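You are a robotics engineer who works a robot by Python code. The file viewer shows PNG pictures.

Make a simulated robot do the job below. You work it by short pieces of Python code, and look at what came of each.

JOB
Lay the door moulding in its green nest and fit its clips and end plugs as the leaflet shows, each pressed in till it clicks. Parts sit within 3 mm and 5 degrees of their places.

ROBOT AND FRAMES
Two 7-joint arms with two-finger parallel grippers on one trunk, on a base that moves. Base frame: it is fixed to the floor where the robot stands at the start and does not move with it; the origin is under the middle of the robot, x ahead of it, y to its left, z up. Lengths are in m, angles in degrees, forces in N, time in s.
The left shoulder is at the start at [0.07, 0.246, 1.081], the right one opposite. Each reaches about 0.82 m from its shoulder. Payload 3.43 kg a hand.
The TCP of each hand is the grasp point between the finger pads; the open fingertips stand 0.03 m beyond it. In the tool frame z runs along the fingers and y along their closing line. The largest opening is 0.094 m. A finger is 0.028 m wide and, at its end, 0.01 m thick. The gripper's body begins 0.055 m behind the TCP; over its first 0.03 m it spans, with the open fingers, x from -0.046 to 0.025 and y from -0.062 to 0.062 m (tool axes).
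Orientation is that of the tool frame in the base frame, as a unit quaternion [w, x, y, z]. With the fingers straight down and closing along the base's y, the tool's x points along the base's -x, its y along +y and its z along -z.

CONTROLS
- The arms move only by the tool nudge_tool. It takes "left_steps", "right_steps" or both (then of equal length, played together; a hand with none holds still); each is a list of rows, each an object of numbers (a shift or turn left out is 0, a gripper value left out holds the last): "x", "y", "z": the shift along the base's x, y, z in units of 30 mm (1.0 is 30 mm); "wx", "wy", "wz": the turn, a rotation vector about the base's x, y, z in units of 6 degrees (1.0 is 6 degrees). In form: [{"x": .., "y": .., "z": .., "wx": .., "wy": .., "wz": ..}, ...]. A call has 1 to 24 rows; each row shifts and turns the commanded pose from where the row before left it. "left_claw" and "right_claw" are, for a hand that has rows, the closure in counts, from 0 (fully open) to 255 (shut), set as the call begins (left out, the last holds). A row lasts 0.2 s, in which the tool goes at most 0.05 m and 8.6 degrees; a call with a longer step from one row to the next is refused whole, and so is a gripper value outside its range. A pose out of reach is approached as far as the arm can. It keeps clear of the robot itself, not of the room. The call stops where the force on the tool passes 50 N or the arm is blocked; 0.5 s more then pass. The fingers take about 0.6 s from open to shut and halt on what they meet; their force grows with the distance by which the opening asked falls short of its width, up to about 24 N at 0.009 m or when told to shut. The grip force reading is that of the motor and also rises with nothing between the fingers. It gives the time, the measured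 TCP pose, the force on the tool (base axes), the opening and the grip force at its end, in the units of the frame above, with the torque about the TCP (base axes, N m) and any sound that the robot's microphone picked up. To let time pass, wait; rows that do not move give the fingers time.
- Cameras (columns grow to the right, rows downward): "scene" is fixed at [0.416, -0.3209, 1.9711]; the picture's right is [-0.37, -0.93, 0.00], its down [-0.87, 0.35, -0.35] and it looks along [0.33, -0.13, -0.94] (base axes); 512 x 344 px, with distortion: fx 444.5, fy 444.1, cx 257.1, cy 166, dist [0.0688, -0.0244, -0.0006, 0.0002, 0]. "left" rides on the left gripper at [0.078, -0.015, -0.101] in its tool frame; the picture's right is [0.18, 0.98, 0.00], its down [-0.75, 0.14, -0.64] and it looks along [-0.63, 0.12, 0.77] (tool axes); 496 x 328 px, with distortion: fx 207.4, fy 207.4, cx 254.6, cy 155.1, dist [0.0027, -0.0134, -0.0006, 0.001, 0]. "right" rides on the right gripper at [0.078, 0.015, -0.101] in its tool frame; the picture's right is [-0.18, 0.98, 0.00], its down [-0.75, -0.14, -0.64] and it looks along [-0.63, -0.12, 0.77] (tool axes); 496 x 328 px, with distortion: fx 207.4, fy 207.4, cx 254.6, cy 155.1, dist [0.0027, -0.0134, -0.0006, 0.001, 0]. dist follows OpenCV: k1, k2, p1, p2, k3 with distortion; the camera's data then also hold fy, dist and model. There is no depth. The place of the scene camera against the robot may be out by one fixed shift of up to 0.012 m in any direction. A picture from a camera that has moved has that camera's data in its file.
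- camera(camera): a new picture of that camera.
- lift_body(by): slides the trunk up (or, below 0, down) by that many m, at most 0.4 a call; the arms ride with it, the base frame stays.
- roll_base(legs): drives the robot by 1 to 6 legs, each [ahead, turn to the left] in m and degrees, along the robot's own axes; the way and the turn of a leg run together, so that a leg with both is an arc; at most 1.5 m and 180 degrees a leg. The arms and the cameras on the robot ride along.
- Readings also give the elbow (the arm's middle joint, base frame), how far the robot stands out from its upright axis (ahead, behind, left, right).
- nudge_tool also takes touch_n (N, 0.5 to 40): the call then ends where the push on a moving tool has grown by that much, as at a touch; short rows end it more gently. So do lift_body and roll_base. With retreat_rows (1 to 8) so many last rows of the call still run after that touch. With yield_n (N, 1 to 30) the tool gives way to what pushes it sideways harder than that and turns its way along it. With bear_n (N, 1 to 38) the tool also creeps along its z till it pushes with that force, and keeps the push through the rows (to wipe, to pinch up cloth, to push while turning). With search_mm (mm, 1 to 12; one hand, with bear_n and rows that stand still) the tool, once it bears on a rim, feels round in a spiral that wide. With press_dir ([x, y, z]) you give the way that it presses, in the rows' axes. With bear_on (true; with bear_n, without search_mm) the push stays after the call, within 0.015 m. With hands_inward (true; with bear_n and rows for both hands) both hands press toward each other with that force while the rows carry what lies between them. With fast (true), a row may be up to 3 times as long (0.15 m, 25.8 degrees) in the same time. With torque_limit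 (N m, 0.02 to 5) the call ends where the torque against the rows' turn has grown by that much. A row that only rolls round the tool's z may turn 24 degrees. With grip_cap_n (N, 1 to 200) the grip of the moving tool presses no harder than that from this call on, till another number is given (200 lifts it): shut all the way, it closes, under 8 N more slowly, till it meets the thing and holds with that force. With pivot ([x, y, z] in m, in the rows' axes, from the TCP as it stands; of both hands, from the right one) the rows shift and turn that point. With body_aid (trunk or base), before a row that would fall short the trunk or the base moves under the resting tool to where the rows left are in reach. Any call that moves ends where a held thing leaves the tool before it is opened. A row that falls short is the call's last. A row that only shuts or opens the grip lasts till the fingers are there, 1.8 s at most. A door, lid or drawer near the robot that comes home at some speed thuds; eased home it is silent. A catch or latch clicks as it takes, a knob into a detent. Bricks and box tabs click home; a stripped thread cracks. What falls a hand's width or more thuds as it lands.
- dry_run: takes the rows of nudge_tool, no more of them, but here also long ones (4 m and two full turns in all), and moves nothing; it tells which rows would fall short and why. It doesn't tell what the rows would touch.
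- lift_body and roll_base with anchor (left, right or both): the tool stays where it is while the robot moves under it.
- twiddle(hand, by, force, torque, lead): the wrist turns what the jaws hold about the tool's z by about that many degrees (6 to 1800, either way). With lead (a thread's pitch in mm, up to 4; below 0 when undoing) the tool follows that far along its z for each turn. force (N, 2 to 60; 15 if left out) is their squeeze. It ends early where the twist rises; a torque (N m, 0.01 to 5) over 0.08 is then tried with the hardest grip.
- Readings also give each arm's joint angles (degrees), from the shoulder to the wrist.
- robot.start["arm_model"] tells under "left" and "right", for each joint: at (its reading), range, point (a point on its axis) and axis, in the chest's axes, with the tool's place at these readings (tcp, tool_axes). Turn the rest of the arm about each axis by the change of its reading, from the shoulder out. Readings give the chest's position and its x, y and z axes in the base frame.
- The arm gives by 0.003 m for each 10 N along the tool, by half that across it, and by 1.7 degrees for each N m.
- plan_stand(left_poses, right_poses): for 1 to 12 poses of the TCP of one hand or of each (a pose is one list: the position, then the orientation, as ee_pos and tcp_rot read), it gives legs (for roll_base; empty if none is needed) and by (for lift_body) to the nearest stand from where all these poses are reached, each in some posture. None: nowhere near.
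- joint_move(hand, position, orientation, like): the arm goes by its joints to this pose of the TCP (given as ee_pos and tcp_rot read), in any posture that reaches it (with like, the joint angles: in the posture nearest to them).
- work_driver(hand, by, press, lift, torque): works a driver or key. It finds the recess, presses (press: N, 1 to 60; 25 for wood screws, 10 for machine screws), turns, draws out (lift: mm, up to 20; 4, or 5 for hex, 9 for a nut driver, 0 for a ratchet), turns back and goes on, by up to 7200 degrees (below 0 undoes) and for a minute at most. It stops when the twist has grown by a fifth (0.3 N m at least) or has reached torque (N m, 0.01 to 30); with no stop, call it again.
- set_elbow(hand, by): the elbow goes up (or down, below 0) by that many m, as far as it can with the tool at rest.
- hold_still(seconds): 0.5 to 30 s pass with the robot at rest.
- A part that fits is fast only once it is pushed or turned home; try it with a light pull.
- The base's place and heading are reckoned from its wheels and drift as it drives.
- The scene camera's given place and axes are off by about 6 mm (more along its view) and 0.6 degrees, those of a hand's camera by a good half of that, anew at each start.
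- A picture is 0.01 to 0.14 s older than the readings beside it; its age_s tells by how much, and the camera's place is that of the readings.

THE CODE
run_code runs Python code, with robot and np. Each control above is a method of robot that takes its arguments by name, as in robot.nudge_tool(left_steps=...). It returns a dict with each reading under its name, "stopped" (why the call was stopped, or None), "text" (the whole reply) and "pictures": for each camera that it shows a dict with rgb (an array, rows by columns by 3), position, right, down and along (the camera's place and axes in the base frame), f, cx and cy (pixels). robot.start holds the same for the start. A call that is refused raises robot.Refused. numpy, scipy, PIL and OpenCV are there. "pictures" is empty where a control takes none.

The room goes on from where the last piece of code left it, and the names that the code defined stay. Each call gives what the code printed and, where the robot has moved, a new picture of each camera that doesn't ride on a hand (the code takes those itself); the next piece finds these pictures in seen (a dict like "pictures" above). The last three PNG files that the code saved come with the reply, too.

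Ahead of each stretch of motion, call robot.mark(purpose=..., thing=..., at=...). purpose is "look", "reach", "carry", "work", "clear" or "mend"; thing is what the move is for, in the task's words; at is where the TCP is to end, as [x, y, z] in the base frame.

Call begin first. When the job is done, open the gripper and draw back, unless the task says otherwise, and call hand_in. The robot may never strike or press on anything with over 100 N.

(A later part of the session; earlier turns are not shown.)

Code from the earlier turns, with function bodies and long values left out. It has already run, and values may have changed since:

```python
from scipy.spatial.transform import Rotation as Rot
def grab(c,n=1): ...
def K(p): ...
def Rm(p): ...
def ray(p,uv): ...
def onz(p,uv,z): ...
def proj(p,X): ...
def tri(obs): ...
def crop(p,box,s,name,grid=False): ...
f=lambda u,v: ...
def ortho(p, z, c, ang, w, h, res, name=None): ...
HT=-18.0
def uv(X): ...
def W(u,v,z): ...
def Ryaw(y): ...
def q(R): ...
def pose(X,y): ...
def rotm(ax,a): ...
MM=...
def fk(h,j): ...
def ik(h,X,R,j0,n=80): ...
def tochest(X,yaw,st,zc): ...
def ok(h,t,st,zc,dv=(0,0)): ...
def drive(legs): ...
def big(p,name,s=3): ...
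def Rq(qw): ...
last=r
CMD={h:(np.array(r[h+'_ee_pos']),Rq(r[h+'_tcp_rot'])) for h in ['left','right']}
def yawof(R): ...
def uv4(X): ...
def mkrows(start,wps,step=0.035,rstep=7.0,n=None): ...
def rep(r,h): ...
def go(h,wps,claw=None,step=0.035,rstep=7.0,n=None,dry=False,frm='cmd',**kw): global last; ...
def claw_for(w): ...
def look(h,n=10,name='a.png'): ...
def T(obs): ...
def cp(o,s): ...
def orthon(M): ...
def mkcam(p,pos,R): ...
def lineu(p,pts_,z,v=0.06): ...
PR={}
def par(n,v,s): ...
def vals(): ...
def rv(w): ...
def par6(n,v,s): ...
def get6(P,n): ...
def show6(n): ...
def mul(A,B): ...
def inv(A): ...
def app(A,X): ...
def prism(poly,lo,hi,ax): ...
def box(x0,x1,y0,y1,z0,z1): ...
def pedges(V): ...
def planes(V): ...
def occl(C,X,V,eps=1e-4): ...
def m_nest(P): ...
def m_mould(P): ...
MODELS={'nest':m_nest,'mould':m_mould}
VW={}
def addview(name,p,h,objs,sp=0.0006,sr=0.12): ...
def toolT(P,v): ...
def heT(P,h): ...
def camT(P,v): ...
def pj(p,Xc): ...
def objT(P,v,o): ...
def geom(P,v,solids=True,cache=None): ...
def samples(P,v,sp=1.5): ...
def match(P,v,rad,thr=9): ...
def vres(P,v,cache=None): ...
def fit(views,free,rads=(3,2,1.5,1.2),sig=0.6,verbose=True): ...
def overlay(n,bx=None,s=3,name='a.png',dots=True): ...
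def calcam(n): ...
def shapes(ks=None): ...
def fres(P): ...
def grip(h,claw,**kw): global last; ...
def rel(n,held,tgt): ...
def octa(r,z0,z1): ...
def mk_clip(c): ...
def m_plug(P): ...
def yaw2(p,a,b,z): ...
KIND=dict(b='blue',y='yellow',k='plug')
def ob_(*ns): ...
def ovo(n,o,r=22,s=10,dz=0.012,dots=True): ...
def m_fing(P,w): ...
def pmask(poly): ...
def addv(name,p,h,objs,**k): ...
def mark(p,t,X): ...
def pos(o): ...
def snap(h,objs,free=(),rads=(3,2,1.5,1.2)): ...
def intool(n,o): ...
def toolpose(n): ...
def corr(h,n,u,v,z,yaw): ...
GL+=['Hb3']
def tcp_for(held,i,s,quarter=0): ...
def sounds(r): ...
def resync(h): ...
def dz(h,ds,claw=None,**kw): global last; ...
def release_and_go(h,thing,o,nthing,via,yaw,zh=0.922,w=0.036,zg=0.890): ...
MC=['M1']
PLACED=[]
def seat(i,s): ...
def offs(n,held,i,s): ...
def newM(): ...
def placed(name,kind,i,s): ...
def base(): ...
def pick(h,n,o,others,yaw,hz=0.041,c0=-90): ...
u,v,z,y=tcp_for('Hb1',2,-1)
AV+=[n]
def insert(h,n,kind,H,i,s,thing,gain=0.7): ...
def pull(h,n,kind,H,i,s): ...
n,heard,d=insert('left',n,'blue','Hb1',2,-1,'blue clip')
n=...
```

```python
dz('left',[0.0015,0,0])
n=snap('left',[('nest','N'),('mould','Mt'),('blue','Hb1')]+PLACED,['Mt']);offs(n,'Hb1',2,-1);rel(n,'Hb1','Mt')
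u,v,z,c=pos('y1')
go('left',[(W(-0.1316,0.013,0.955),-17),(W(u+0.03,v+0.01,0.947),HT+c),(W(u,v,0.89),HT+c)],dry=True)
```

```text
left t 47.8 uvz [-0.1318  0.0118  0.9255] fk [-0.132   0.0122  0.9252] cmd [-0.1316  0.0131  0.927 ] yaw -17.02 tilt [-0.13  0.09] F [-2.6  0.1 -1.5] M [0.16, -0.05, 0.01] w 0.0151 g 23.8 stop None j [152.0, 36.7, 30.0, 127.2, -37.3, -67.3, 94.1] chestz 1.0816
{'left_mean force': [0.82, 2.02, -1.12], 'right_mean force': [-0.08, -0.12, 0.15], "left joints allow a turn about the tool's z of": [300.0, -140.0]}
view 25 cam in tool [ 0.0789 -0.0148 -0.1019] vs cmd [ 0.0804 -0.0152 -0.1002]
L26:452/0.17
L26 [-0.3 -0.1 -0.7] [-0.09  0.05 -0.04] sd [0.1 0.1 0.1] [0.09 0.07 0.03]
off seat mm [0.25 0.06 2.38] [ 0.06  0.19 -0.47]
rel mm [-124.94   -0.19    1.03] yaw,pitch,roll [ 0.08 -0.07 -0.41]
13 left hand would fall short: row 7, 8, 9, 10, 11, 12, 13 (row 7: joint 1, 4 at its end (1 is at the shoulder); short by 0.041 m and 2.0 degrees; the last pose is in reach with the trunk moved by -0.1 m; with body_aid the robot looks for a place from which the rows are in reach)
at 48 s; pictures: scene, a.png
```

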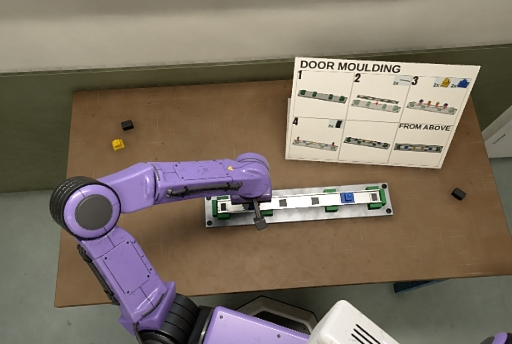

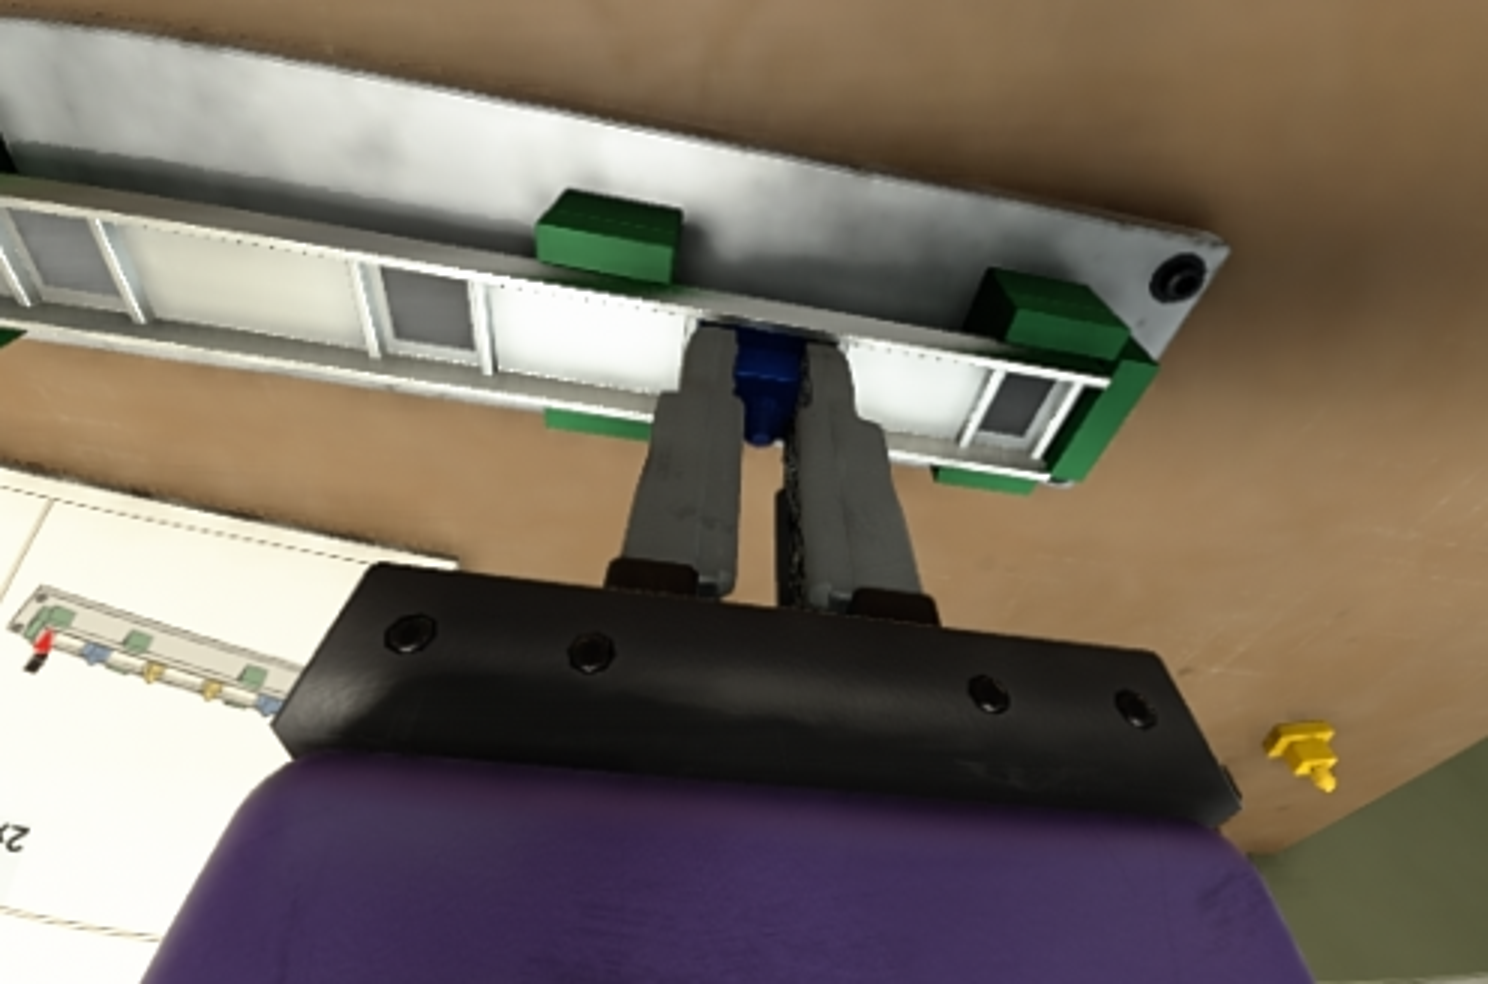

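```python
u,v,z,c=pos('y1');print(u,v,c)
go('left',[(W(-0.1316,0.013,0.955),-17),(W(-0.25,0.015,0.955),-12),(W(-0.39,-0.02,0.935),-3),(W(u,v,0.922),HT+c),(W(u,v,0.89),HT+c)],dry=True)
go('left',[(W(-0.1316,0.013,0.955),-17),(W(-0.25,0.03,0.955),-12),(W(-0.42,0.0,0.925),-3),(W(u,v,0.918),HT+c),(W(u,v,0.89),HT+c)],dry=True)
Cz=Rot.from_euler('z',-38.48,degrees=True).as_matrix();CP=np.array([0.2925,-0.313,1.081])
def sols(h,X,yaw,dzc=0,N=40):
    out=[];rng=np.random.default_rng(0)
    for i in range(N):
        j0=np.array(last[h+'_joint angles'])+rng.normal(0,30,7)
        j,e,ps=ik(h,Cz.T@(X-CP-[0,0,dzc]),Cz.T@Ryaw(yaw).as_matrix(),j0)
        if e<1e-3: out.append(np.r_[j,uv4(Cz@ps[3]+CP+[0,0,dzc])])
    out=np.array(sorted(out,key=lambda x:x[-1]));print(len(out));print(out[::max(1,len(out)//6)].round(2))
for d in [0,0.05,0.1]:
    print('dz',d);sols('left',W(u,v,0.922),HT+c,d);sols('left',W(u,v,0.89),HT+c,d)
```

```text
-0.45467227783700315 -0.0927016610347011 20.013817532072107
14 left hand would fall short: row 12, 13 (row 12: joint 4 at its end (1 is at the shoulder); short by 0.035 m and 2.0 degrees; the last pose is in reach with the trunk moved by -0.1 m; with body_aid the robot looks for a place from which the rows are in reach)
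14 left hand would fall short: row 12, 13 (row 12: joint 4 at its end (1 is at the shoulder); short by 0.012 m and 0.0 degrees; the last pose is in reach with the trunk moved by -0.1 m; with body_aid the robot looks for a place from which the rows are in reach)
dz 0
0
[]
0
[]
dz 0.05
0
[]
0
[]
dz 0.1
0
[]
0
[]
at 48 s; pictures: scene
```

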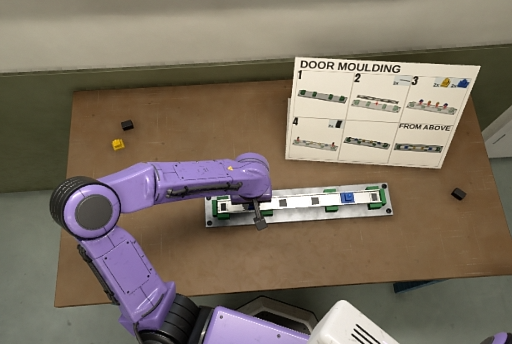

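```python
print(uv4(Cz@MM['left']['pt'][1]+CP))
for d in [-0.1,-0.06,0.13,0.15,0.17]:
    print('dz',d);sols('left',W(u,v,0.92),HT+c,d,25);sols('left',W(u,v,0.89),HT+c,d,25)
for b in [0.02,0.04,0.06]:
    print('back',b);sols('left',W(u,v,0.92)+Cz@[b,0,0],HT+c,0,25);sols('left',W(u,v,0.89)+Cz@[b,0,0],HT+c,0,25)
    print('k1');sols('left',W(-0.464,0.27,0.89)+Cz@[b,0,0],-92,0,8)
```

```text
[-0.30118213 -0.27349468  1.081     ]
dz -0.1
17
[[ 104.02  133.75  111.46  140.51    0.74 -161.    121.6    -0.58   -0.36
     0.95]
 [ 104.02  133.75  111.47  140.51    0.75 -161.    121.6    -0.58   -0.36
     0.95]
 [ 104.01  133.75  111.47  140.5     0.75 -161.    121.59   -0.58   -0.36
     0.95]
 [ 104.01  133.75  111.47  140.5     0.75 -161.    121.59   -0.58   -0.36
     0.95]
 [ 104.01  133.75  111.47  140.5     0.75 -161.    121.59   -0.58   -0.36
     0.95]
 [ 104.01  133.75  111.47  140.5     0.75 -161.    121.59   -0.58   -0.36
     0.95]
 [ 104.    133.75  111.48  140.5     0.75 -161.    121.59   -0.58   -0.36
     0.95]
 [ 103.98  133.75  111.5   140.5     0.74 -160.97  121.57   -0.58   -0.36
     0.95]
 [ 103.91  133.78  111.53  140.5     0.56 -160.77  121.36   -0.58   -0.36
     0.95]]
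0
[]
dz -0.06
0
[]
0
[]
dz 0.13
0
[]
20
[[101.61 144.    55.26 140.3  -88.59 -96.25  71.27  -0.55  -0.41   1.15]
 [101.54 144.    55.29 140.31 -88.61 -96.17  71.23  -0.55  -0.41   1.15]
 [166.95  38.9  -57.67 140.33 -90.39  -9.09  70.32  -0.47  -0.14   1.41]
 [164.74  37.77 -56.69 140.32 -90.42  -6.95  70.29  -0.46  -0.14   1.41]
 [160.14  35.29 -54.81 140.37 -95.18  -2.38  74.95  -0.44  -0.12   1.41]
 [157.53  33.72 -53.83 140.33 -76.16   0.38  55.86  -0.43  -0.11   1.41]
 [157.56  33.73 -53.85 140.32 -80.     0.35  59.7   -0.43  -0.11   1.41]]
dz 0.15
0
[]
22
[[ 103.86  144.     50.61  138.21  -92.81  -94.36   70.12   -0.55   -0.4
     1.16]
 [ 103.84  144.     50.61  138.2   -92.81  -94.34   70.11   -0.55   -0.4
     1.16]
 [ 140.23   27.95  -47.5   138.22  -77.48   15.9    57.33   -0.39   -0.06
     1.41]
 [ 141.91   29.29  -47.87  138.22  -75.65   13.94   55.43   -0.39   -0.06
     1.41]
 [ 167.     44.79  -57.71  138.23 -106.03  -12.47   85.76   -0.49   -0.14
     1.41]
 [ 167.     44.78  -57.71  138.22 -105.95  -12.46   85.67   -0.49   -0.14
     1.41]
 [ 166.53   44.58  -57.48  138.26 -106.96  -12.1    86.7    -0.49   -0.14
     1.41]
 [ 151.68   36.37  -50.82  138.22  -36.65    4.3    15.54   -0.44   -0.09
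     1.42]]
dz 0.17
21
[[ 102.75  144.     52.9   139.28  -90.72  -95.36   70.73   -0.55   -0.4
     1.18]
 [ 102.71  144.     52.91  139.28  -90.74  -95.29   70.69   -0.55   -0.41
     1.19]
 [ 167.     41.88  -57.69  139.31  -99.69  -10.75   79.5    -0.48   -0.14
     1.44]
 [ 167.     41.88  -57.69  139.3   -99.58  -10.74   79.39   -0.48   -0.14
     1.44]
 [ 147.39   30.17  -50.07  139.3   -79.19    9.64   58.81   -0.41   -0.08
     1.44]
 [ 164.64   40.76  -56.57  139.34 -102.81   -8.65   82.64   -0.47   -0.14
     1.44]
 [ 163.49   40.18  -56.04  139.35 -104.83   -7.61   84.67   -0.47   -0.13
     1.44]]
24
[[ 106.16  144.     46.2   135.86  -96.72  -92.42   68.96   -0.55   -0.4
     1.17]
 [ 106.12  144.     46.21  135.88  -96.73  -92.37   68.94   -0.55   -0.4
     1.17]
 [ 130.28   25.83  -43.66  135.9   -73.86   23.57   54.59   -0.36   -0.03
     1.4 ]
 [ 167.     50.44  -57.81  135.89 -113.77  -15.88   93.24   -0.51   -0.14
     1.41]
 [ 167.     50.44  -57.81  135.89 -113.72  -15.88   93.19   -0.51   -0.14
     1.41]
 [ 164.87   49.56  -56.57  135.88 -116.12  -14.41   95.78   -0.5    -0.13
     1.41]]
back 0.02
0
[]
0
[]
k1
8
[[116.1   59.49  42.46  54.   -36.44 -94.03 -38.81  -0.47  -0.04   1.13]
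 [116.31  59.4   42.05  54.03 -36.26 -93.88 -38.91  -0.47  -0.04   1.13]
 [117.83  58.46  38.53  54.01 -34.37 -92.64 -39.92  -0.47  -0.04   1.14]
 [117.93  58.38  38.28  53.99 -34.22 -92.55 -40.    -0.47  -0.04   1.14]
 [119.56  57.19  34.23  53.99 -31.9  -91.1  -41.25  -0.46  -0.04   1.14]
 [120.92  56.01  30.58  54.   -29.67 -89.78 -42.45  -0.46  -0.04   1.15]
 [121.95  54.99  27.61  54.02 -27.75 -88.68 -43.49  -0.46  -0.04   1.15]
 [126.44  45.58   6.27  54.02 123.62  81.15  80.7   -0.43  -0.03   1.18]]
back 0.04
0
[]
0
[]
k1
8
[[109.96  54.54  46.45  45.   -33.53 -95.72 -41.02  -0.45  -0.03   1.13]
 [110.38  54.24  45.26  44.92 -32.77 -95.37 -41.36  -0.45  -0.03   1.13]
 [110.84  53.98  44.04  44.93 -32.04 -94.99 -41.68  -0.45  -0.03   1.13]
 [111.01  53.91  43.62  44.97 -31.81 -94.85 -41.78  -0.45  -0.03   1.13]
 [112.91  52.57  38.19  44.94 -28.34 -93.16 -43.31  -0.44  -0.02   1.13]
 [114.8   51.01  32.36  45.04 -24.42 -91.33 -45.05  -0.44  -0.02   1.14]
 [114.86  50.83  31.91  44.92 -24.01 -91.24 -45.23  -0.44  -0.02   1.14]
 [119.3   42.94   9.63  44.99 125.36  85.02  77.25  -0.41  -0.02   1.16]]
back 0.06
25
[[ 130.82  131.84   69.71  139.87  -27.08 -161.    122.79   -0.56   -0.31
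     0.96]
 [ 130.81  131.83   69.71  139.87  -27.08 -161.    122.8    -0.56   -0.31
     0.96]
 [ 130.79  131.84   69.73  139.88  -27.06 -161.    122.8    -0.56   -0.31
     0.96]
 [ 130.79  131.8    69.74  139.87  -27.04 -161.    122.82   -0.56   -0.31
     0.96]
 [ 165.82   -5.    -52.45  139.88   35.05  -43.79  -18.5    -0.27   -0.19
     1.36]
 [ 166.71   -4.31  -52.16  139.88   33.17  -43.31  -17.14   -0.27   -0.19
     1.36]
 [ 167.     -4.07  -52.06  139.88   32.54  -43.17  -16.66   -0.27   -0.19
     1.36]]
25
[[ 135.09  136.86   62.    140.19  -35.32 -161.    119.29   -0.55   -0.32
     0.93]
 [ 135.09  136.85   62.01  140.19  -35.31 -161.    119.29   -0.55   -0.32
     0.93]
 [ 135.07  136.85   62.02  140.19  -35.38 -160.92  119.22   -0.55   -0.32
     0.93]
 [ 134.85  136.76   62.13  140.19  -35.75 -160.39  118.79   -0.55   -0.32
     0.94]
 [ 166.9     3.55  -49.99  140.2    24.6   -34.3   -14.21   -0.31   -0.18
     1.36]
 [ 167.      3.64  -49.97  140.19   24.32  -34.27  -13.99   -0.31   -0.18
     1.36]
 [ 167.      3.63  -49.97  140.2    24.33  -34.27  -14.     -0.31   -0.18
     1.36]]
k1
8
[[103.07  48.04  50.51  32.36 -29.78 -98.87 -44.02  -0.42  -0.01   1.11]
 [103.49  47.8   49.    32.35 -28.71 -98.5  -44.35  -0.41  -0.01   1.11]
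 [103.5   47.74  48.85  32.27 -28.56 -98.49 -44.41  -0.41  -0.01   1.11]
 [103.5   47.71  48.78  32.24 -28.5  -98.48 -44.43  -0.41  -0.01   1.11]
 [105.22  46.62  42.39  32.3  -23.87 -96.93 -45.87  -0.41  -0.01   1.12]
 [106.57  45.44  36.58  32.25 -19.39 -95.61 -47.3   -0.41  -0.01   1.12]
 [106.59  45.41  36.46  32.24 -19.29 -95.59 -47.33  -0.41  -0.01   1.12]
 [110.28  39.53  12.97  32.27 127.01  91.1   72.17  -0.39  -0.     1.13]]
at 48 s; pictures: none, as the robot has not moved
```

```python
for D in [0.15,0.17]:
    WW=lambda a,b,z:W(a,b,z-D)
    p1=[(WW(-0.27,0.0,1.02),-10),(WW(-0.42,-0.05,0.945),0),(WW(u,v,0.92),HT+c),(WW(u,v,0.89),HT+c)]
    go('left',p1,dry=True)
    go('left',p1+[(WW(u,v+0.01,0.92),HT+c),(WW(-0.35,-0.02,0.965),-5),(WW(-0.1,0.015,0.985),-15),(WW(0.034,0.015,0.92),-17)],dry=True,step=0.05)
    go('left',[(WW(-0.44,0.2,0.95),-80),(WW(-0.489,0.215,0.89),-87),(WW(-0.464,0.27,0.885),-92)],dry=True)
    go('left',[(WW(-0.44,0.2,0.95),0),(WW(-0.489,0.215,0.89),3),(WW(-0.464,0.27,0.885),-2)],dry=True)
```

```text
13 every row is in reach
21 every row is in reach
16 every row is in reach
16 every row is in reach
14 every row is in reach
21 every row is in reach
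17 every row is in reach
17 every row is in reach
at 48 s; pictures: scene
```

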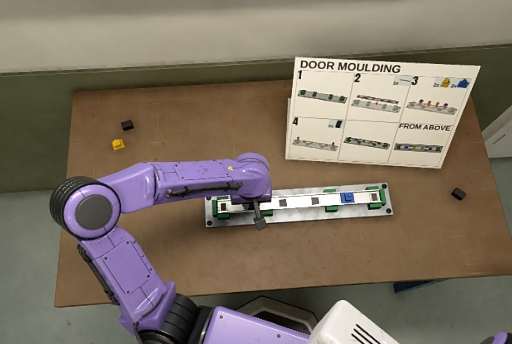

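```python
dz('left',[-0.003])
mark('clear','blue clip',W(-0.1316,0.0131,1.084))
grip('left',claw_for(0.036))
last=robot.lift_body(by=0.16)
for h in CMD: CMD[h]=(CMD[h][0]+[0,0,0.16],CMD[h][1])
rep(last,'left');rep(last,'right')
placed('Pb1','blue',2,-1)
p1=[(W(-0.27,0.0,1.02),-10),(W(-0.425,-0.06,0.945),0),(W(u,v,0.92),HT+c)]
go('left',p1+[(W(u,v,0.89),HT+c)],dry=True)
```

```text
left t 48.3 uvz [-0.1315  0.0115  0.9234] fk [-0.1321  0.0122  0.9234] cmd [-0.1316  0.0131  0.924 ] yaw -17.02 tilt [-0.02  0.11] F [-1.5  0.6  1.6] M [0.09, 0.03, -0.01] w 0.0151 g 23.8 stop None j [151.8, 36.9, 29.8, 127.3, -37.7, -66.9, 93.9] chestz 1.0817
{"left joints allow a turn about the tool's z of": [300.0, -150.0]}
left t 48.9 uvz [-0.1313  0.0116  0.9229] fk [-0.1307  0.0121  0.9236] cmd [-0.1316  0.0131  0.924 ] yaw -17.02 tilt [-0.02  0.11] F [-0.7 -0.7  0. ] M [0.03, 0.01, 0.02] w 0.0361 g 0.1 stop None j [151.7, 36.7, 30.0, 127.2, -37.6, -66.9, 94.0] chestz 1.0816
{'left_mean force': [0.3, -0.11, 0.35], 'right_mean force': [0.03, 0.02, 0.04], "left joints allow a turn about the tool's z of": [300.0, -150.0]}
left t 51.4 uvz [-0.1312  0.0129  1.0831] fk [-0.1314  0.0121  1.0814] cmd [-0.1316  0.0131  1.084 ] yaw -17.02 tilt [-0.02  0.11] F [0.2 0.8 0. ] M [0.01, -0.01, -0.03] w 0.0361 g 0.1 stop None j [151.3, 37.3, 30.3, 127.3, -38.1, -67.4, 94.5] chestz 1.2404
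right t 51.4 uvz [ 0.4358 -0.157   1.2952] fk [ 0.4365 -0.1552  1.2943] cmd [ 0.4367 -0.1548  1.2957] yaw -38.54 tilt [-0.11  0.  ] F [-0.2 -0.2 -0.2] M [0.03, 0.01, 0.02] w 0.0941 g 0.0 stop None j [169.6, -4.6, -29.6, 94.5, 37.6, -94.2, -2.2] chestz 1.2404
13 every row is in reach
at 51 s; pictures: scene
```

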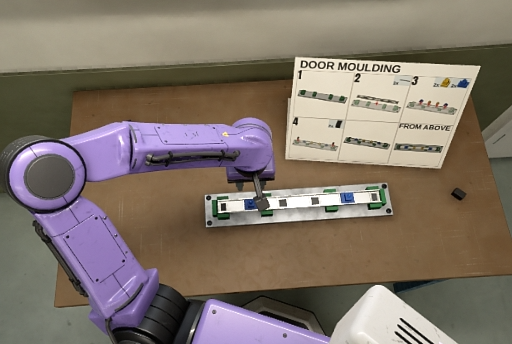

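```python
mark('reach','yellow clip',W(u,v,0.89))
go('left',p1)
print(uv4(last['left_elbow']))
PR['y1.z'][1:]=[0.8493,0.0004]
n=snap('left',ob_('y1'),['y1']);show6('y1');intool(n,'y1');toolpose(n);overlay(n)
```

```text
left t 54.8 uvz [-0.4555 -0.0944  0.9191] fk [-0.4549 -0.0941  0.9186] cmd [-0.4547 -0.0927  0.92  ] yaw 1.72 tilt [-0.04  0.47] F [ 0.1 -0.6  0.7] M [-0.02, -0.02, -0.01] w 0.0361 g 0.1 stop None j [157.1, 33.7, -54.2, 140.5, -60.8, 1.6, 39.4] chestz 1.2404
{"left joints allow a turn about the tool's z of": [240.0, -290.0]}
[-0.43408136 -0.11023374  1.4466    ]
view 26 cam in tool [ 0.0783 -0.0135 -0.101 ] vs cmd [ 0.0805 -0.0115 -0.0995]
L27:130/0.20
L27 [ 0.   0.  -0.2] [-0.    0.01  0.  ] sd [0.6 0.6 0.5] [0.12 0.12 0.12]
y1 [-454.1  -94.   849.4] [ 0.   -0.   19.58] sd [0.6 0.7 0.4] [0.05 0.05 0.51]
y1 in tool [ -0.4  -1.5 -69.3] [-90.19   0.35   0.17]
tool [-455.7  -94.6  918.7] [109.76  -0.04   0.39]
at 55 s; pictures: scene, a.png
```

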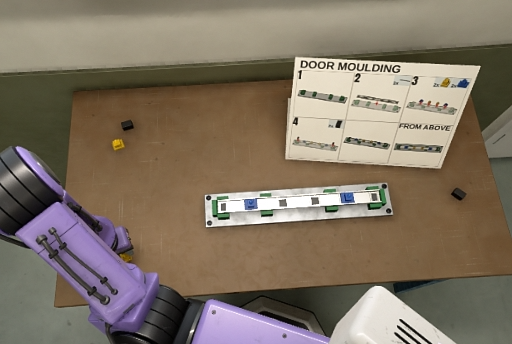

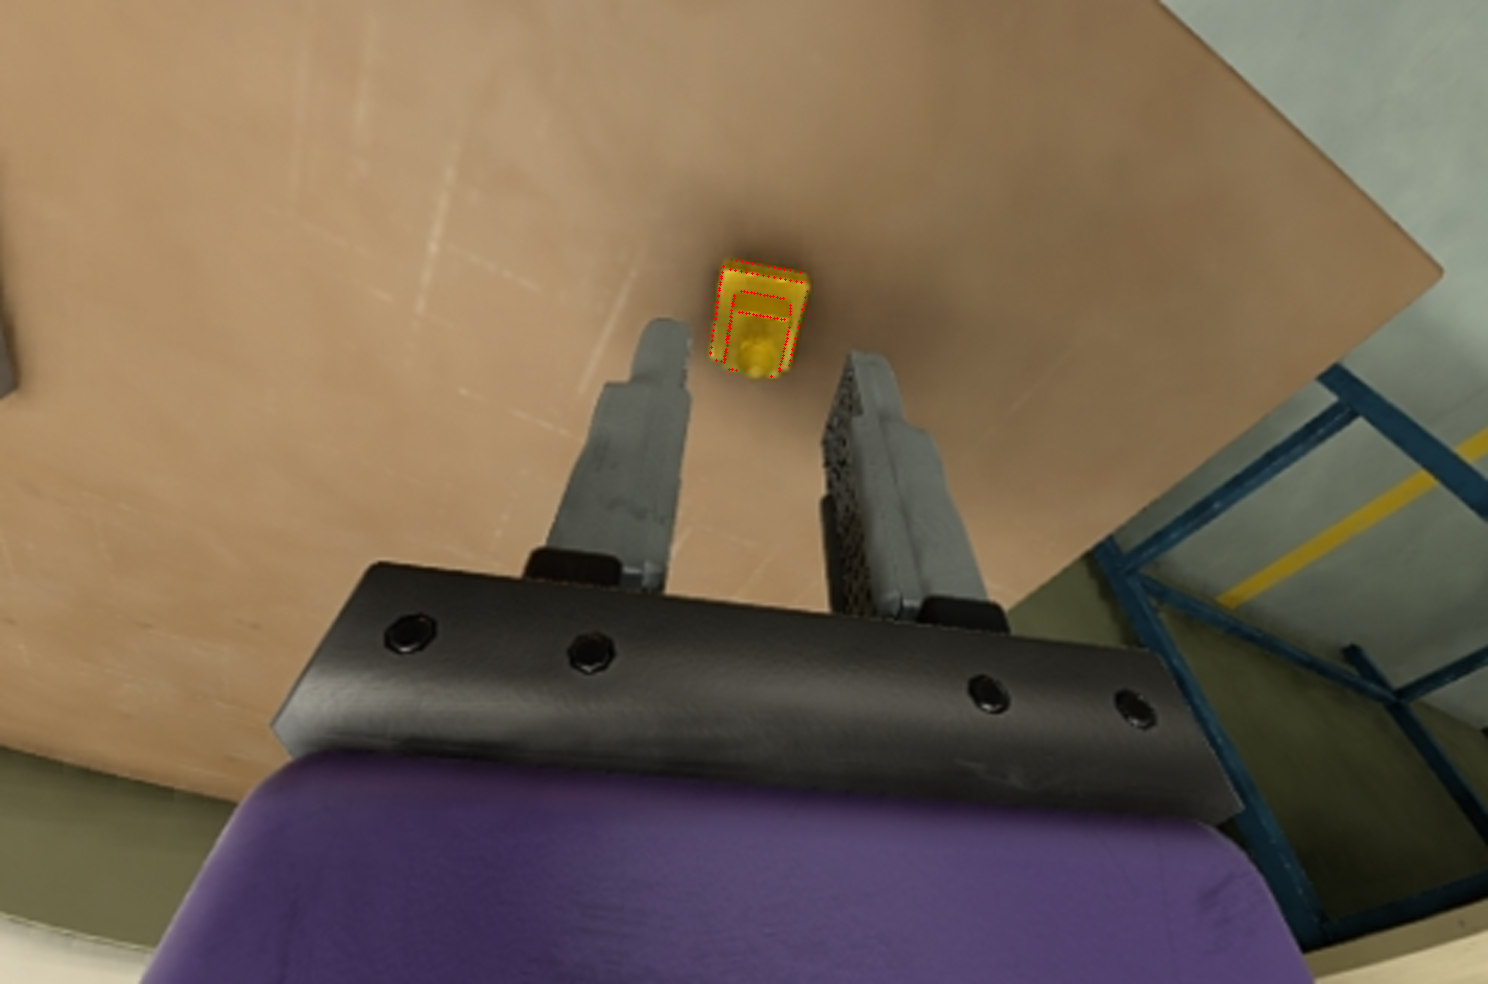

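```python
AV+=[n]
pick('left',n,'y1',[],HT+pos('y1')[3])
newM();u,v,z,y=tcp_for('Hy1',1,1)
wp=[(W(-0.45,-0.08,0.915),1),(W(-0.35,-0.02,0.962),-5),(W(-0.13,0.012,0.985),-14),(W(u-0.025,v+0.001,0.965),y),(W(u,v+0.0015,z+0.016),y)]
go('left',wp+[(W(u,v,z-0.004),y)],dry=True,step=0.04)
```

```text
tool [-455.7  -94.6  918.7] [109.76  -0.04   0.39]
left t 55.8 uvz [-0.4533 -0.094   0.8904] fk [-0.4528 -0.0942  0.8894] cmd [-0.4531 -0.0921  0.8917] yaw 1.83 tilt [-0.04  0.47] F [ 0.2 -0.5  0.3] M [0.01, 0.0, 0.0] w 0.0361 g 0.0 stop None j [142.7, 33.3, -47.3, 137.5, -61.4, 11.9, 40.4] chestz 1.2406
{"left joints allow a turn about the tool's z of": [230.0, -270.0]}
view 27 cam in tool [ 0.0783 -0.0135 -0.1014] vs cmd [ 0.0808 -0.0124 -0.0995]
L28:145/0.26
L28 [ 0.2  0.3 -0.2] [ 0.01  0.03 -0.02] sd [0.1 0.2 0.4] [0.12 0.12 0.12]
y1 in tool [  0.2   0.6 -40.5] [-90.29   0.28   0.08]
edges 145 0.26160385697463767
left t 56.4 uvz [-0.4534 -0.0938  0.89  ] fk [-0.4534 -0.0937  0.8892] cmd [-0.4531 -0.0921  0.8917] yaw 1.83 tilt [-0.04  0.47] F [-0.3  0.1  0.7] M [0.02, 0.0, -0.01] w 0.0147 g 24.1 stop None j [142.6, 33.3, -47.3, 137.4, -61.3, 12.0, 40.3] chestz 1.2406
{'left_mean force': [0.09, -0.11, -0.16], 'right_mean force': [0.04, 0.13, -0.05], "left joints allow a turn about the tool's z of": [230.0, -270.0]}
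view 28 cam in tool [ 0.0784 -0.0134 -0.1014] vs cmd [ 0.0807 -0.0123 -0.0991]
L29:56/0.30
L29 [-0.  0. -0.] [-0. -0.  0.] sd [0.6 0.6 0.6] [0.12 0.12 0.12]
Hy1 [  0.6  -0.  -40.4] [  0.08   0.58 -90.06] sd [0.2 0.3 0.4] [0.66 0.51 0.45]
16 every row is in reach
at 56 s; pictures: scene, a.png, b.png
```

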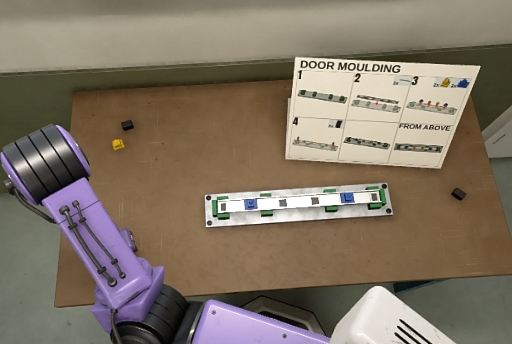

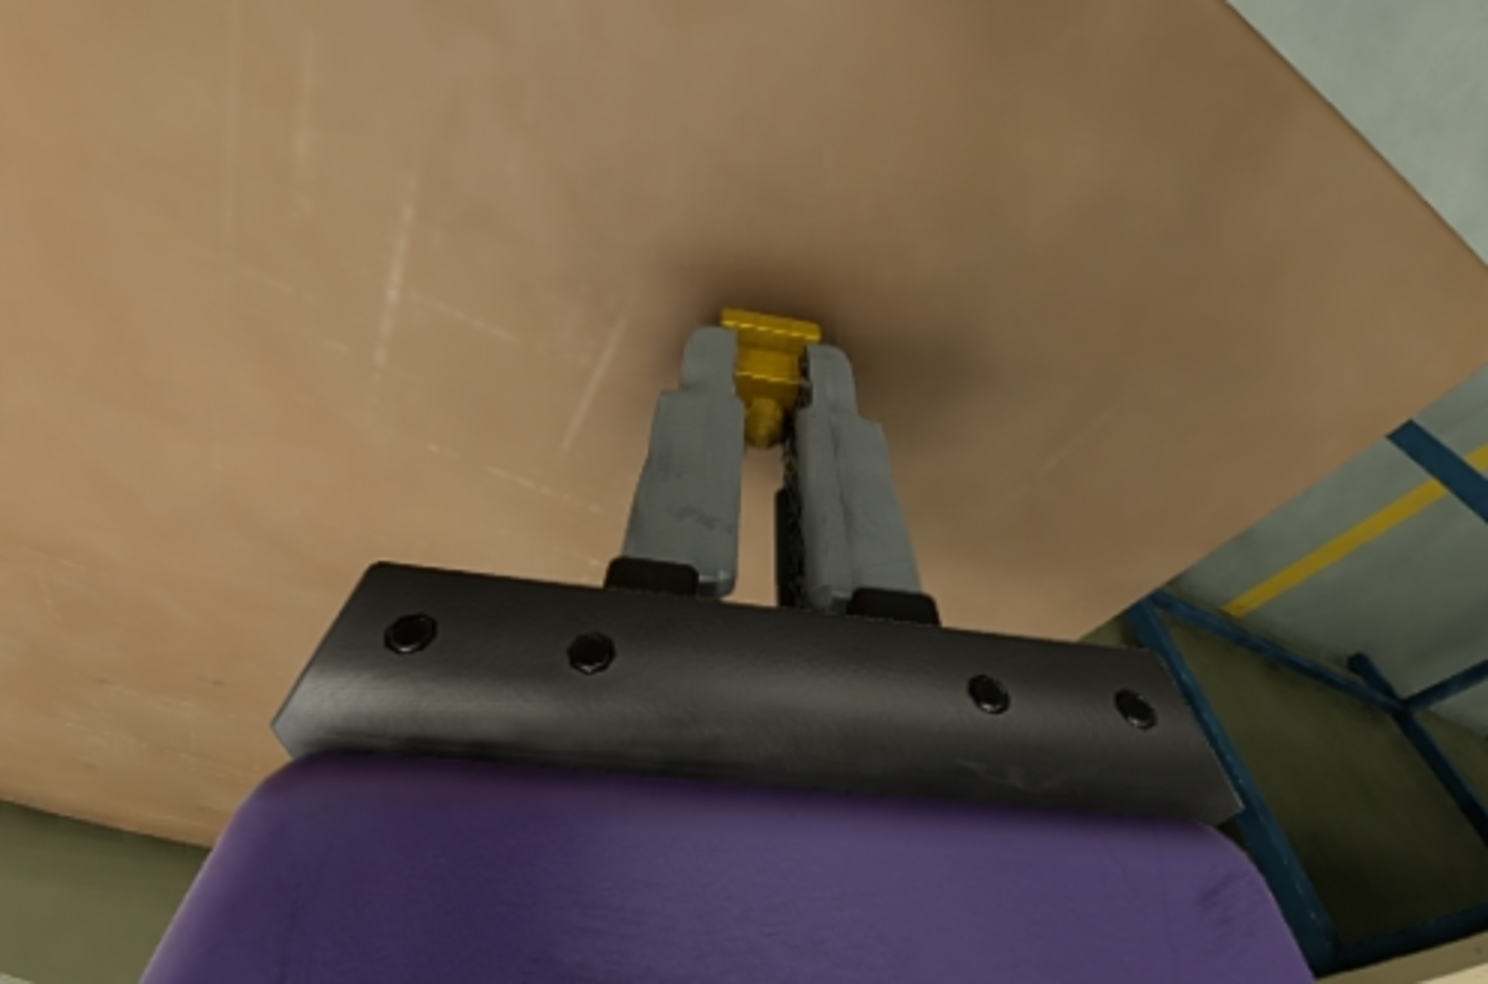

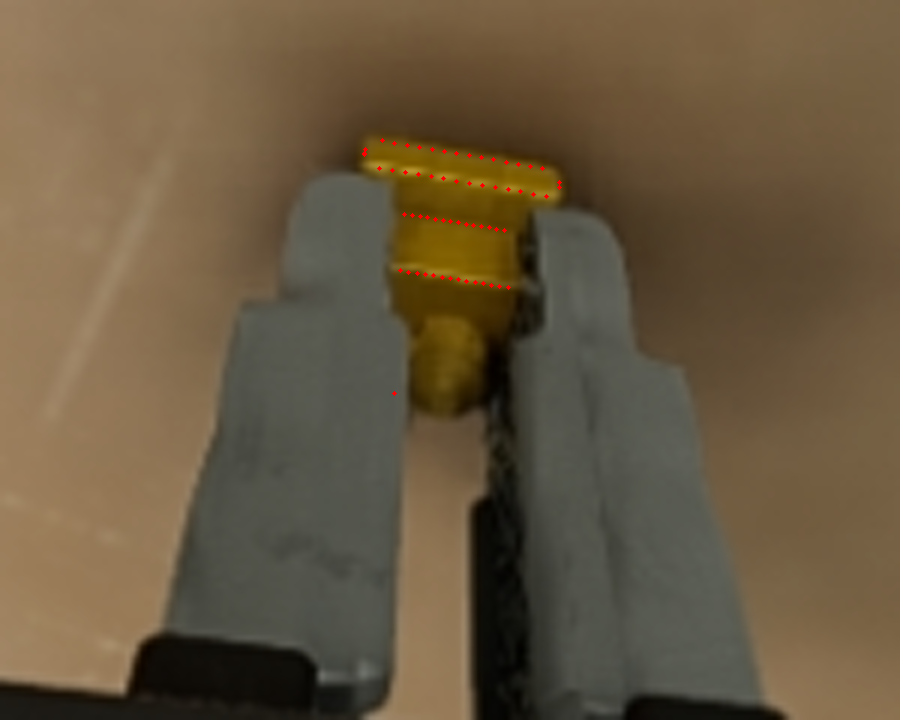

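```python
mark('carry','yellow clip',W(u,v,z))
go('left',wp,step=0.038)
n=snap('left',base()+[('yellow','Hy1')],[MC[0],'Pb3','Pb1']);offs(n,'Hy1',1,1);show6(MC[0]);toolpose(n);overlay(n)
offs(n,'Pb3',2,1);offs(n,'Pb1',2,-1)
```

```text
left t 60.2 uvz [0.0351 0.0142 0.9366] fk [0.0348 0.0143 0.9359] cmd [0.0343 0.0155 0.9378] yaw -17.02 tilt [0. 0.] F [-0.2 -0.4 -0.6] M [0.0, 0.0, -0.03] w 0.0147 g 24.3 stop None j [126.5, -9.3, 28.1, 97.8, -21.6, -39.7, 83.3] chestz 1.2406
{"left joints allow a turn about the tool's z of": [290.0, -50.0]}
view 29 cam in tool [ 0.0799 -0.0132 -0.1011] vs cmd [ 0.0812 -0.014  -0.0999]
L30:885/0.18
L30 [ 0.  -0.1  0.3] [ 0.02 -0.08 -0.  ] sd [0.1 0.1 0.1] [0.08 0.03 0.02]
off seat mm [-0.01 -0.66 14.91] [ 0.12  0.01 -0.5 ]
M3 [ -7.6  14.2 881.4] [-0.01 -0.01  0.84] sd [0.2 0.1 0.1] [0.05 0.04 0.04]
tool [ 34.4  13.5 936.7] [91.01 -0.07  0.07]
off seat mm [0.07 0.23 0.58] [ 0.24  0.09 -0.08]
off seat mm [-0.45  0.13  0.73] [ 0.03 -0.08 -0.31]
at 60 s; pictures: scene, a.png
```

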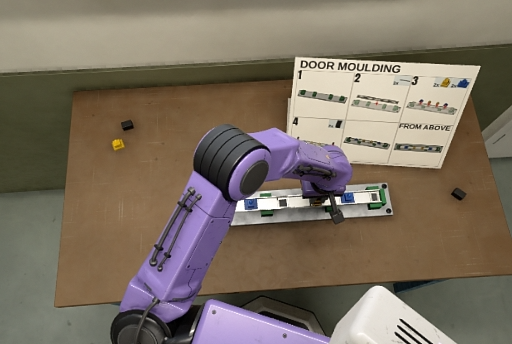

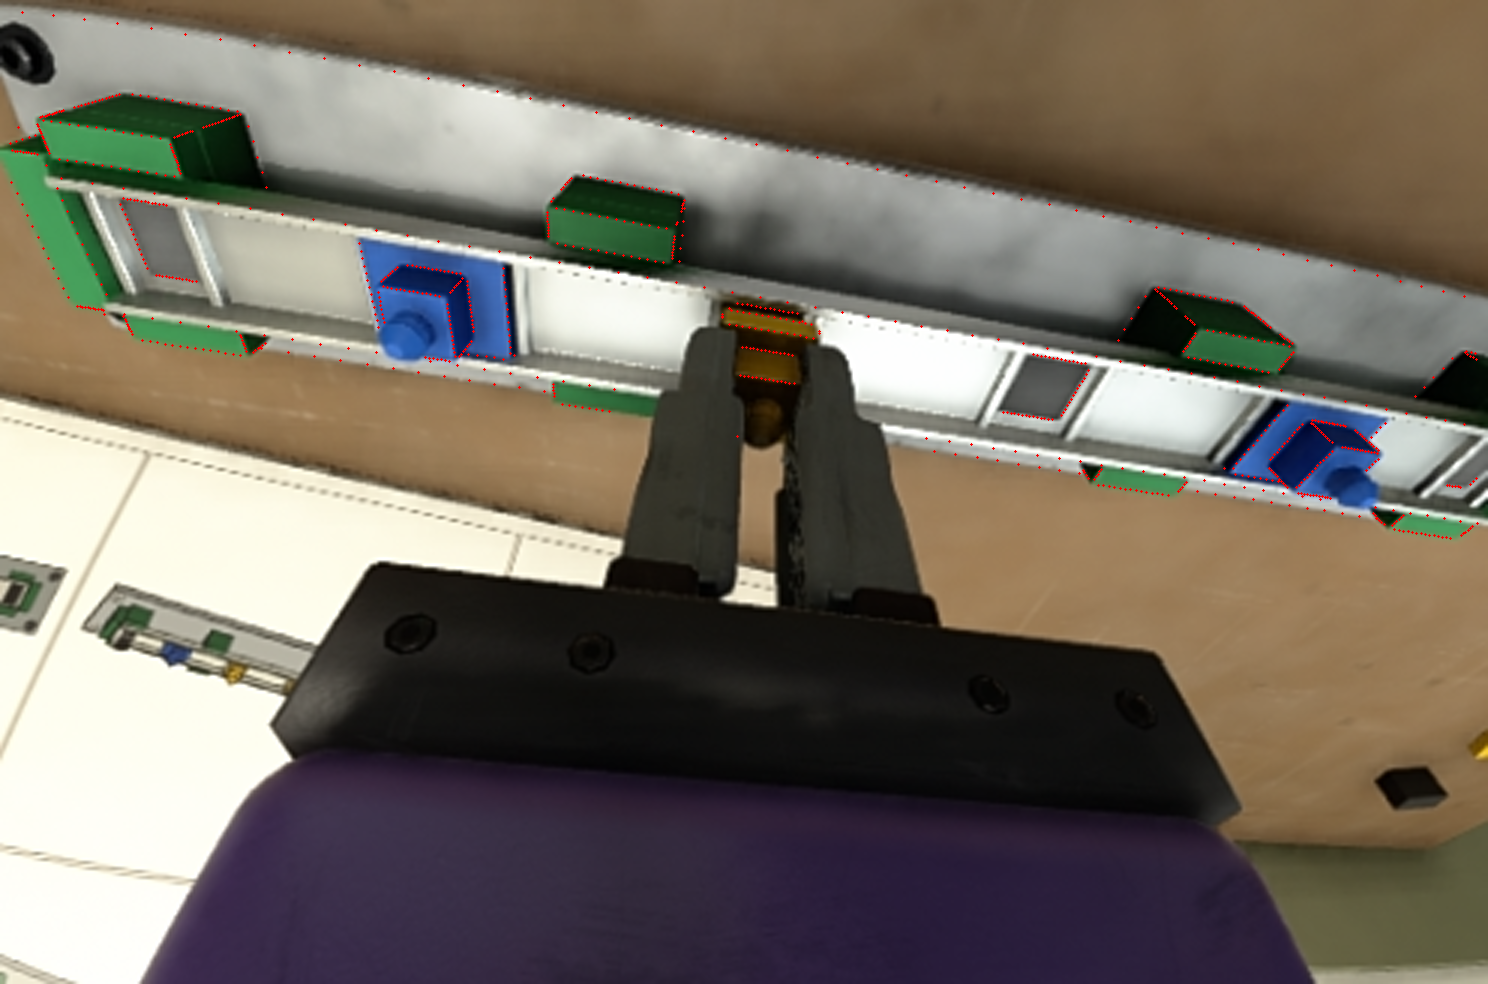

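```python
AV+=[n]
def pull(h,n,kind,H,i,s):
    up=0.004+0.0009+0.002
    dz(h,[up/2,up/2,0,0])
    par6('Mt',[PR[MC[0]+'.'+k][0] for k in 'xyzabc'],[0.0005,0.0005,0.002,0.3,0.5,0.1])
    n=snap(h,[('nest','N'),('mould','Mt'),(kind,H)]+[(k+'_o',o) for k,o in PLACED],['Mt']);offs(n,H,i,s);rel(n,H,'Mt');overlay(n,(100,50,400,200),5,'b.png',False);return n
for k in ['blue','yellow','plug']:
    MODELS[k+'_o']=(lambda k:lambda P:(MODELS[k](P)[0],[np.array([[0,0,0.002],[0,0,0.0021]])]))(k)
n,heard,d=insert('left',n,'yellow','Hy1',1,1,'yellow clip')
if heard and not last['stopped']: n=pull('left',n,'yellow','Hy1',1,1)
```

```text
tool [ 34.4  13.5 936.7] [91.01 -0.07  0.07]
tool [ 34.4  13.5 936.7] [91.01 -0.07  0.07]
left t 60.7 uvz [0.0343 0.0156 0.9333] fk [0.0354 0.0155 0.9329] cmd [0.0343 0.016  0.9344] yaw -17.02 tilt [0. 0.] F [ 0.4 -0.3 -0.6] M [0.01, -0.01, 0.0] w 0.0147 g 23.9 stop None j [126.0, -9.4, 27.9, 97.4, -21.7, -39.5, 83.1] chestz 1.2405
{"left joints allow a turn about the tool's z of": [290.0, -50.0]}
view 30 cam in tool [ 0.0779 -0.0148 -0.1011] vs cmd [ 0.0783 -0.015  -0.1   ]
L31:872/0.18
L31 [-0.2 -1.   0.2] [-0.03 -0.03  0.03] sd [0.1 0.1 0. ] [0.07 0.02 0.02]
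off seat mm [-0.05  0.47 11.63] [ 0.11  0.03 -0.52]
tool [ 34.4  14.7 933.5] [91.01 -0.06  0.06]
tool [ 34.4  14.7 933.5] [91.01 -0.06  0.06]
left t 62.5 uvz [0.036  0.0129 0.923 ] fk [0.0347 0.0143 0.9236] cmd [0.0344 0.0156 0.9188] yaw -17.36 tilt [0.08 0.24] F [-1.7  0.9 13.2] M [0.08, -0.01, -0.02] w 0.0147 g 23.6 stop None j [124.4, -10.4, 27.1, 96.6, -22.3, -38.1, 82.6] chestz 1.2423
{"left joints allow a turn about the tool's z of": [290.0, -50.0], 'heard': 'snap'}
>> heard: snap
view 31 cam in tool [ 0.0771 -0.0129 -0.0993] vs cmd [ 0.0802 -0.0142 -0.1032]
L32:767/0.28
L32 [-0.6  0.1  0.4] [-0.16 -0.07 -0.11] sd [0.1 0.1 0. ] [0.07 0.03 0.02]
off seat mm [-0.2  -0.48  1.  ] [-0.41 -0.03 -0.47]
left t 63.6 uvz [0.0344 0.014  0.9252] fk [0.0342 0.0144 0.9231] cmd [0.0344 0.0156 0.9257] yaw -17.38 tilt [0.11 0.02] F [-1.7  0.2 -2.6] M [-0.02, 0.0, 0.0] w 0.0147 g 24.3 stop None j [124.8, -10.2, 27.2, 97.0, -22.1, -38.1, 82.4] chestz 1.2405
{'left_mean force': [0.23, 0.91, -2.22], 'right_mean force': [0.07, 0.4, 0.11], "left joints allow a turn about the tool's z of": [290.0, -50.0]}
view 32 cam in tool [ 0.0774 -0.0154 -0.1004] vs cmd [ 0.079  -0.015  -0.0999]
L33:553/0.18
L33 [-0.2 -0.7 -0.5] [-0.04 -0.05 -0.03] sd [0.1 0.1 0.1] [0.08 0.03 0.02]
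off seat mm [-0.14 -0.5   2.  ] [-0.37 -0.03 -0.56]
rel mm [41.85  0.08  1.01] yaw,pitch,roll [-0.28  0.06 -0.29]
at 64 s; pictures: scene, a.png, b.png
```

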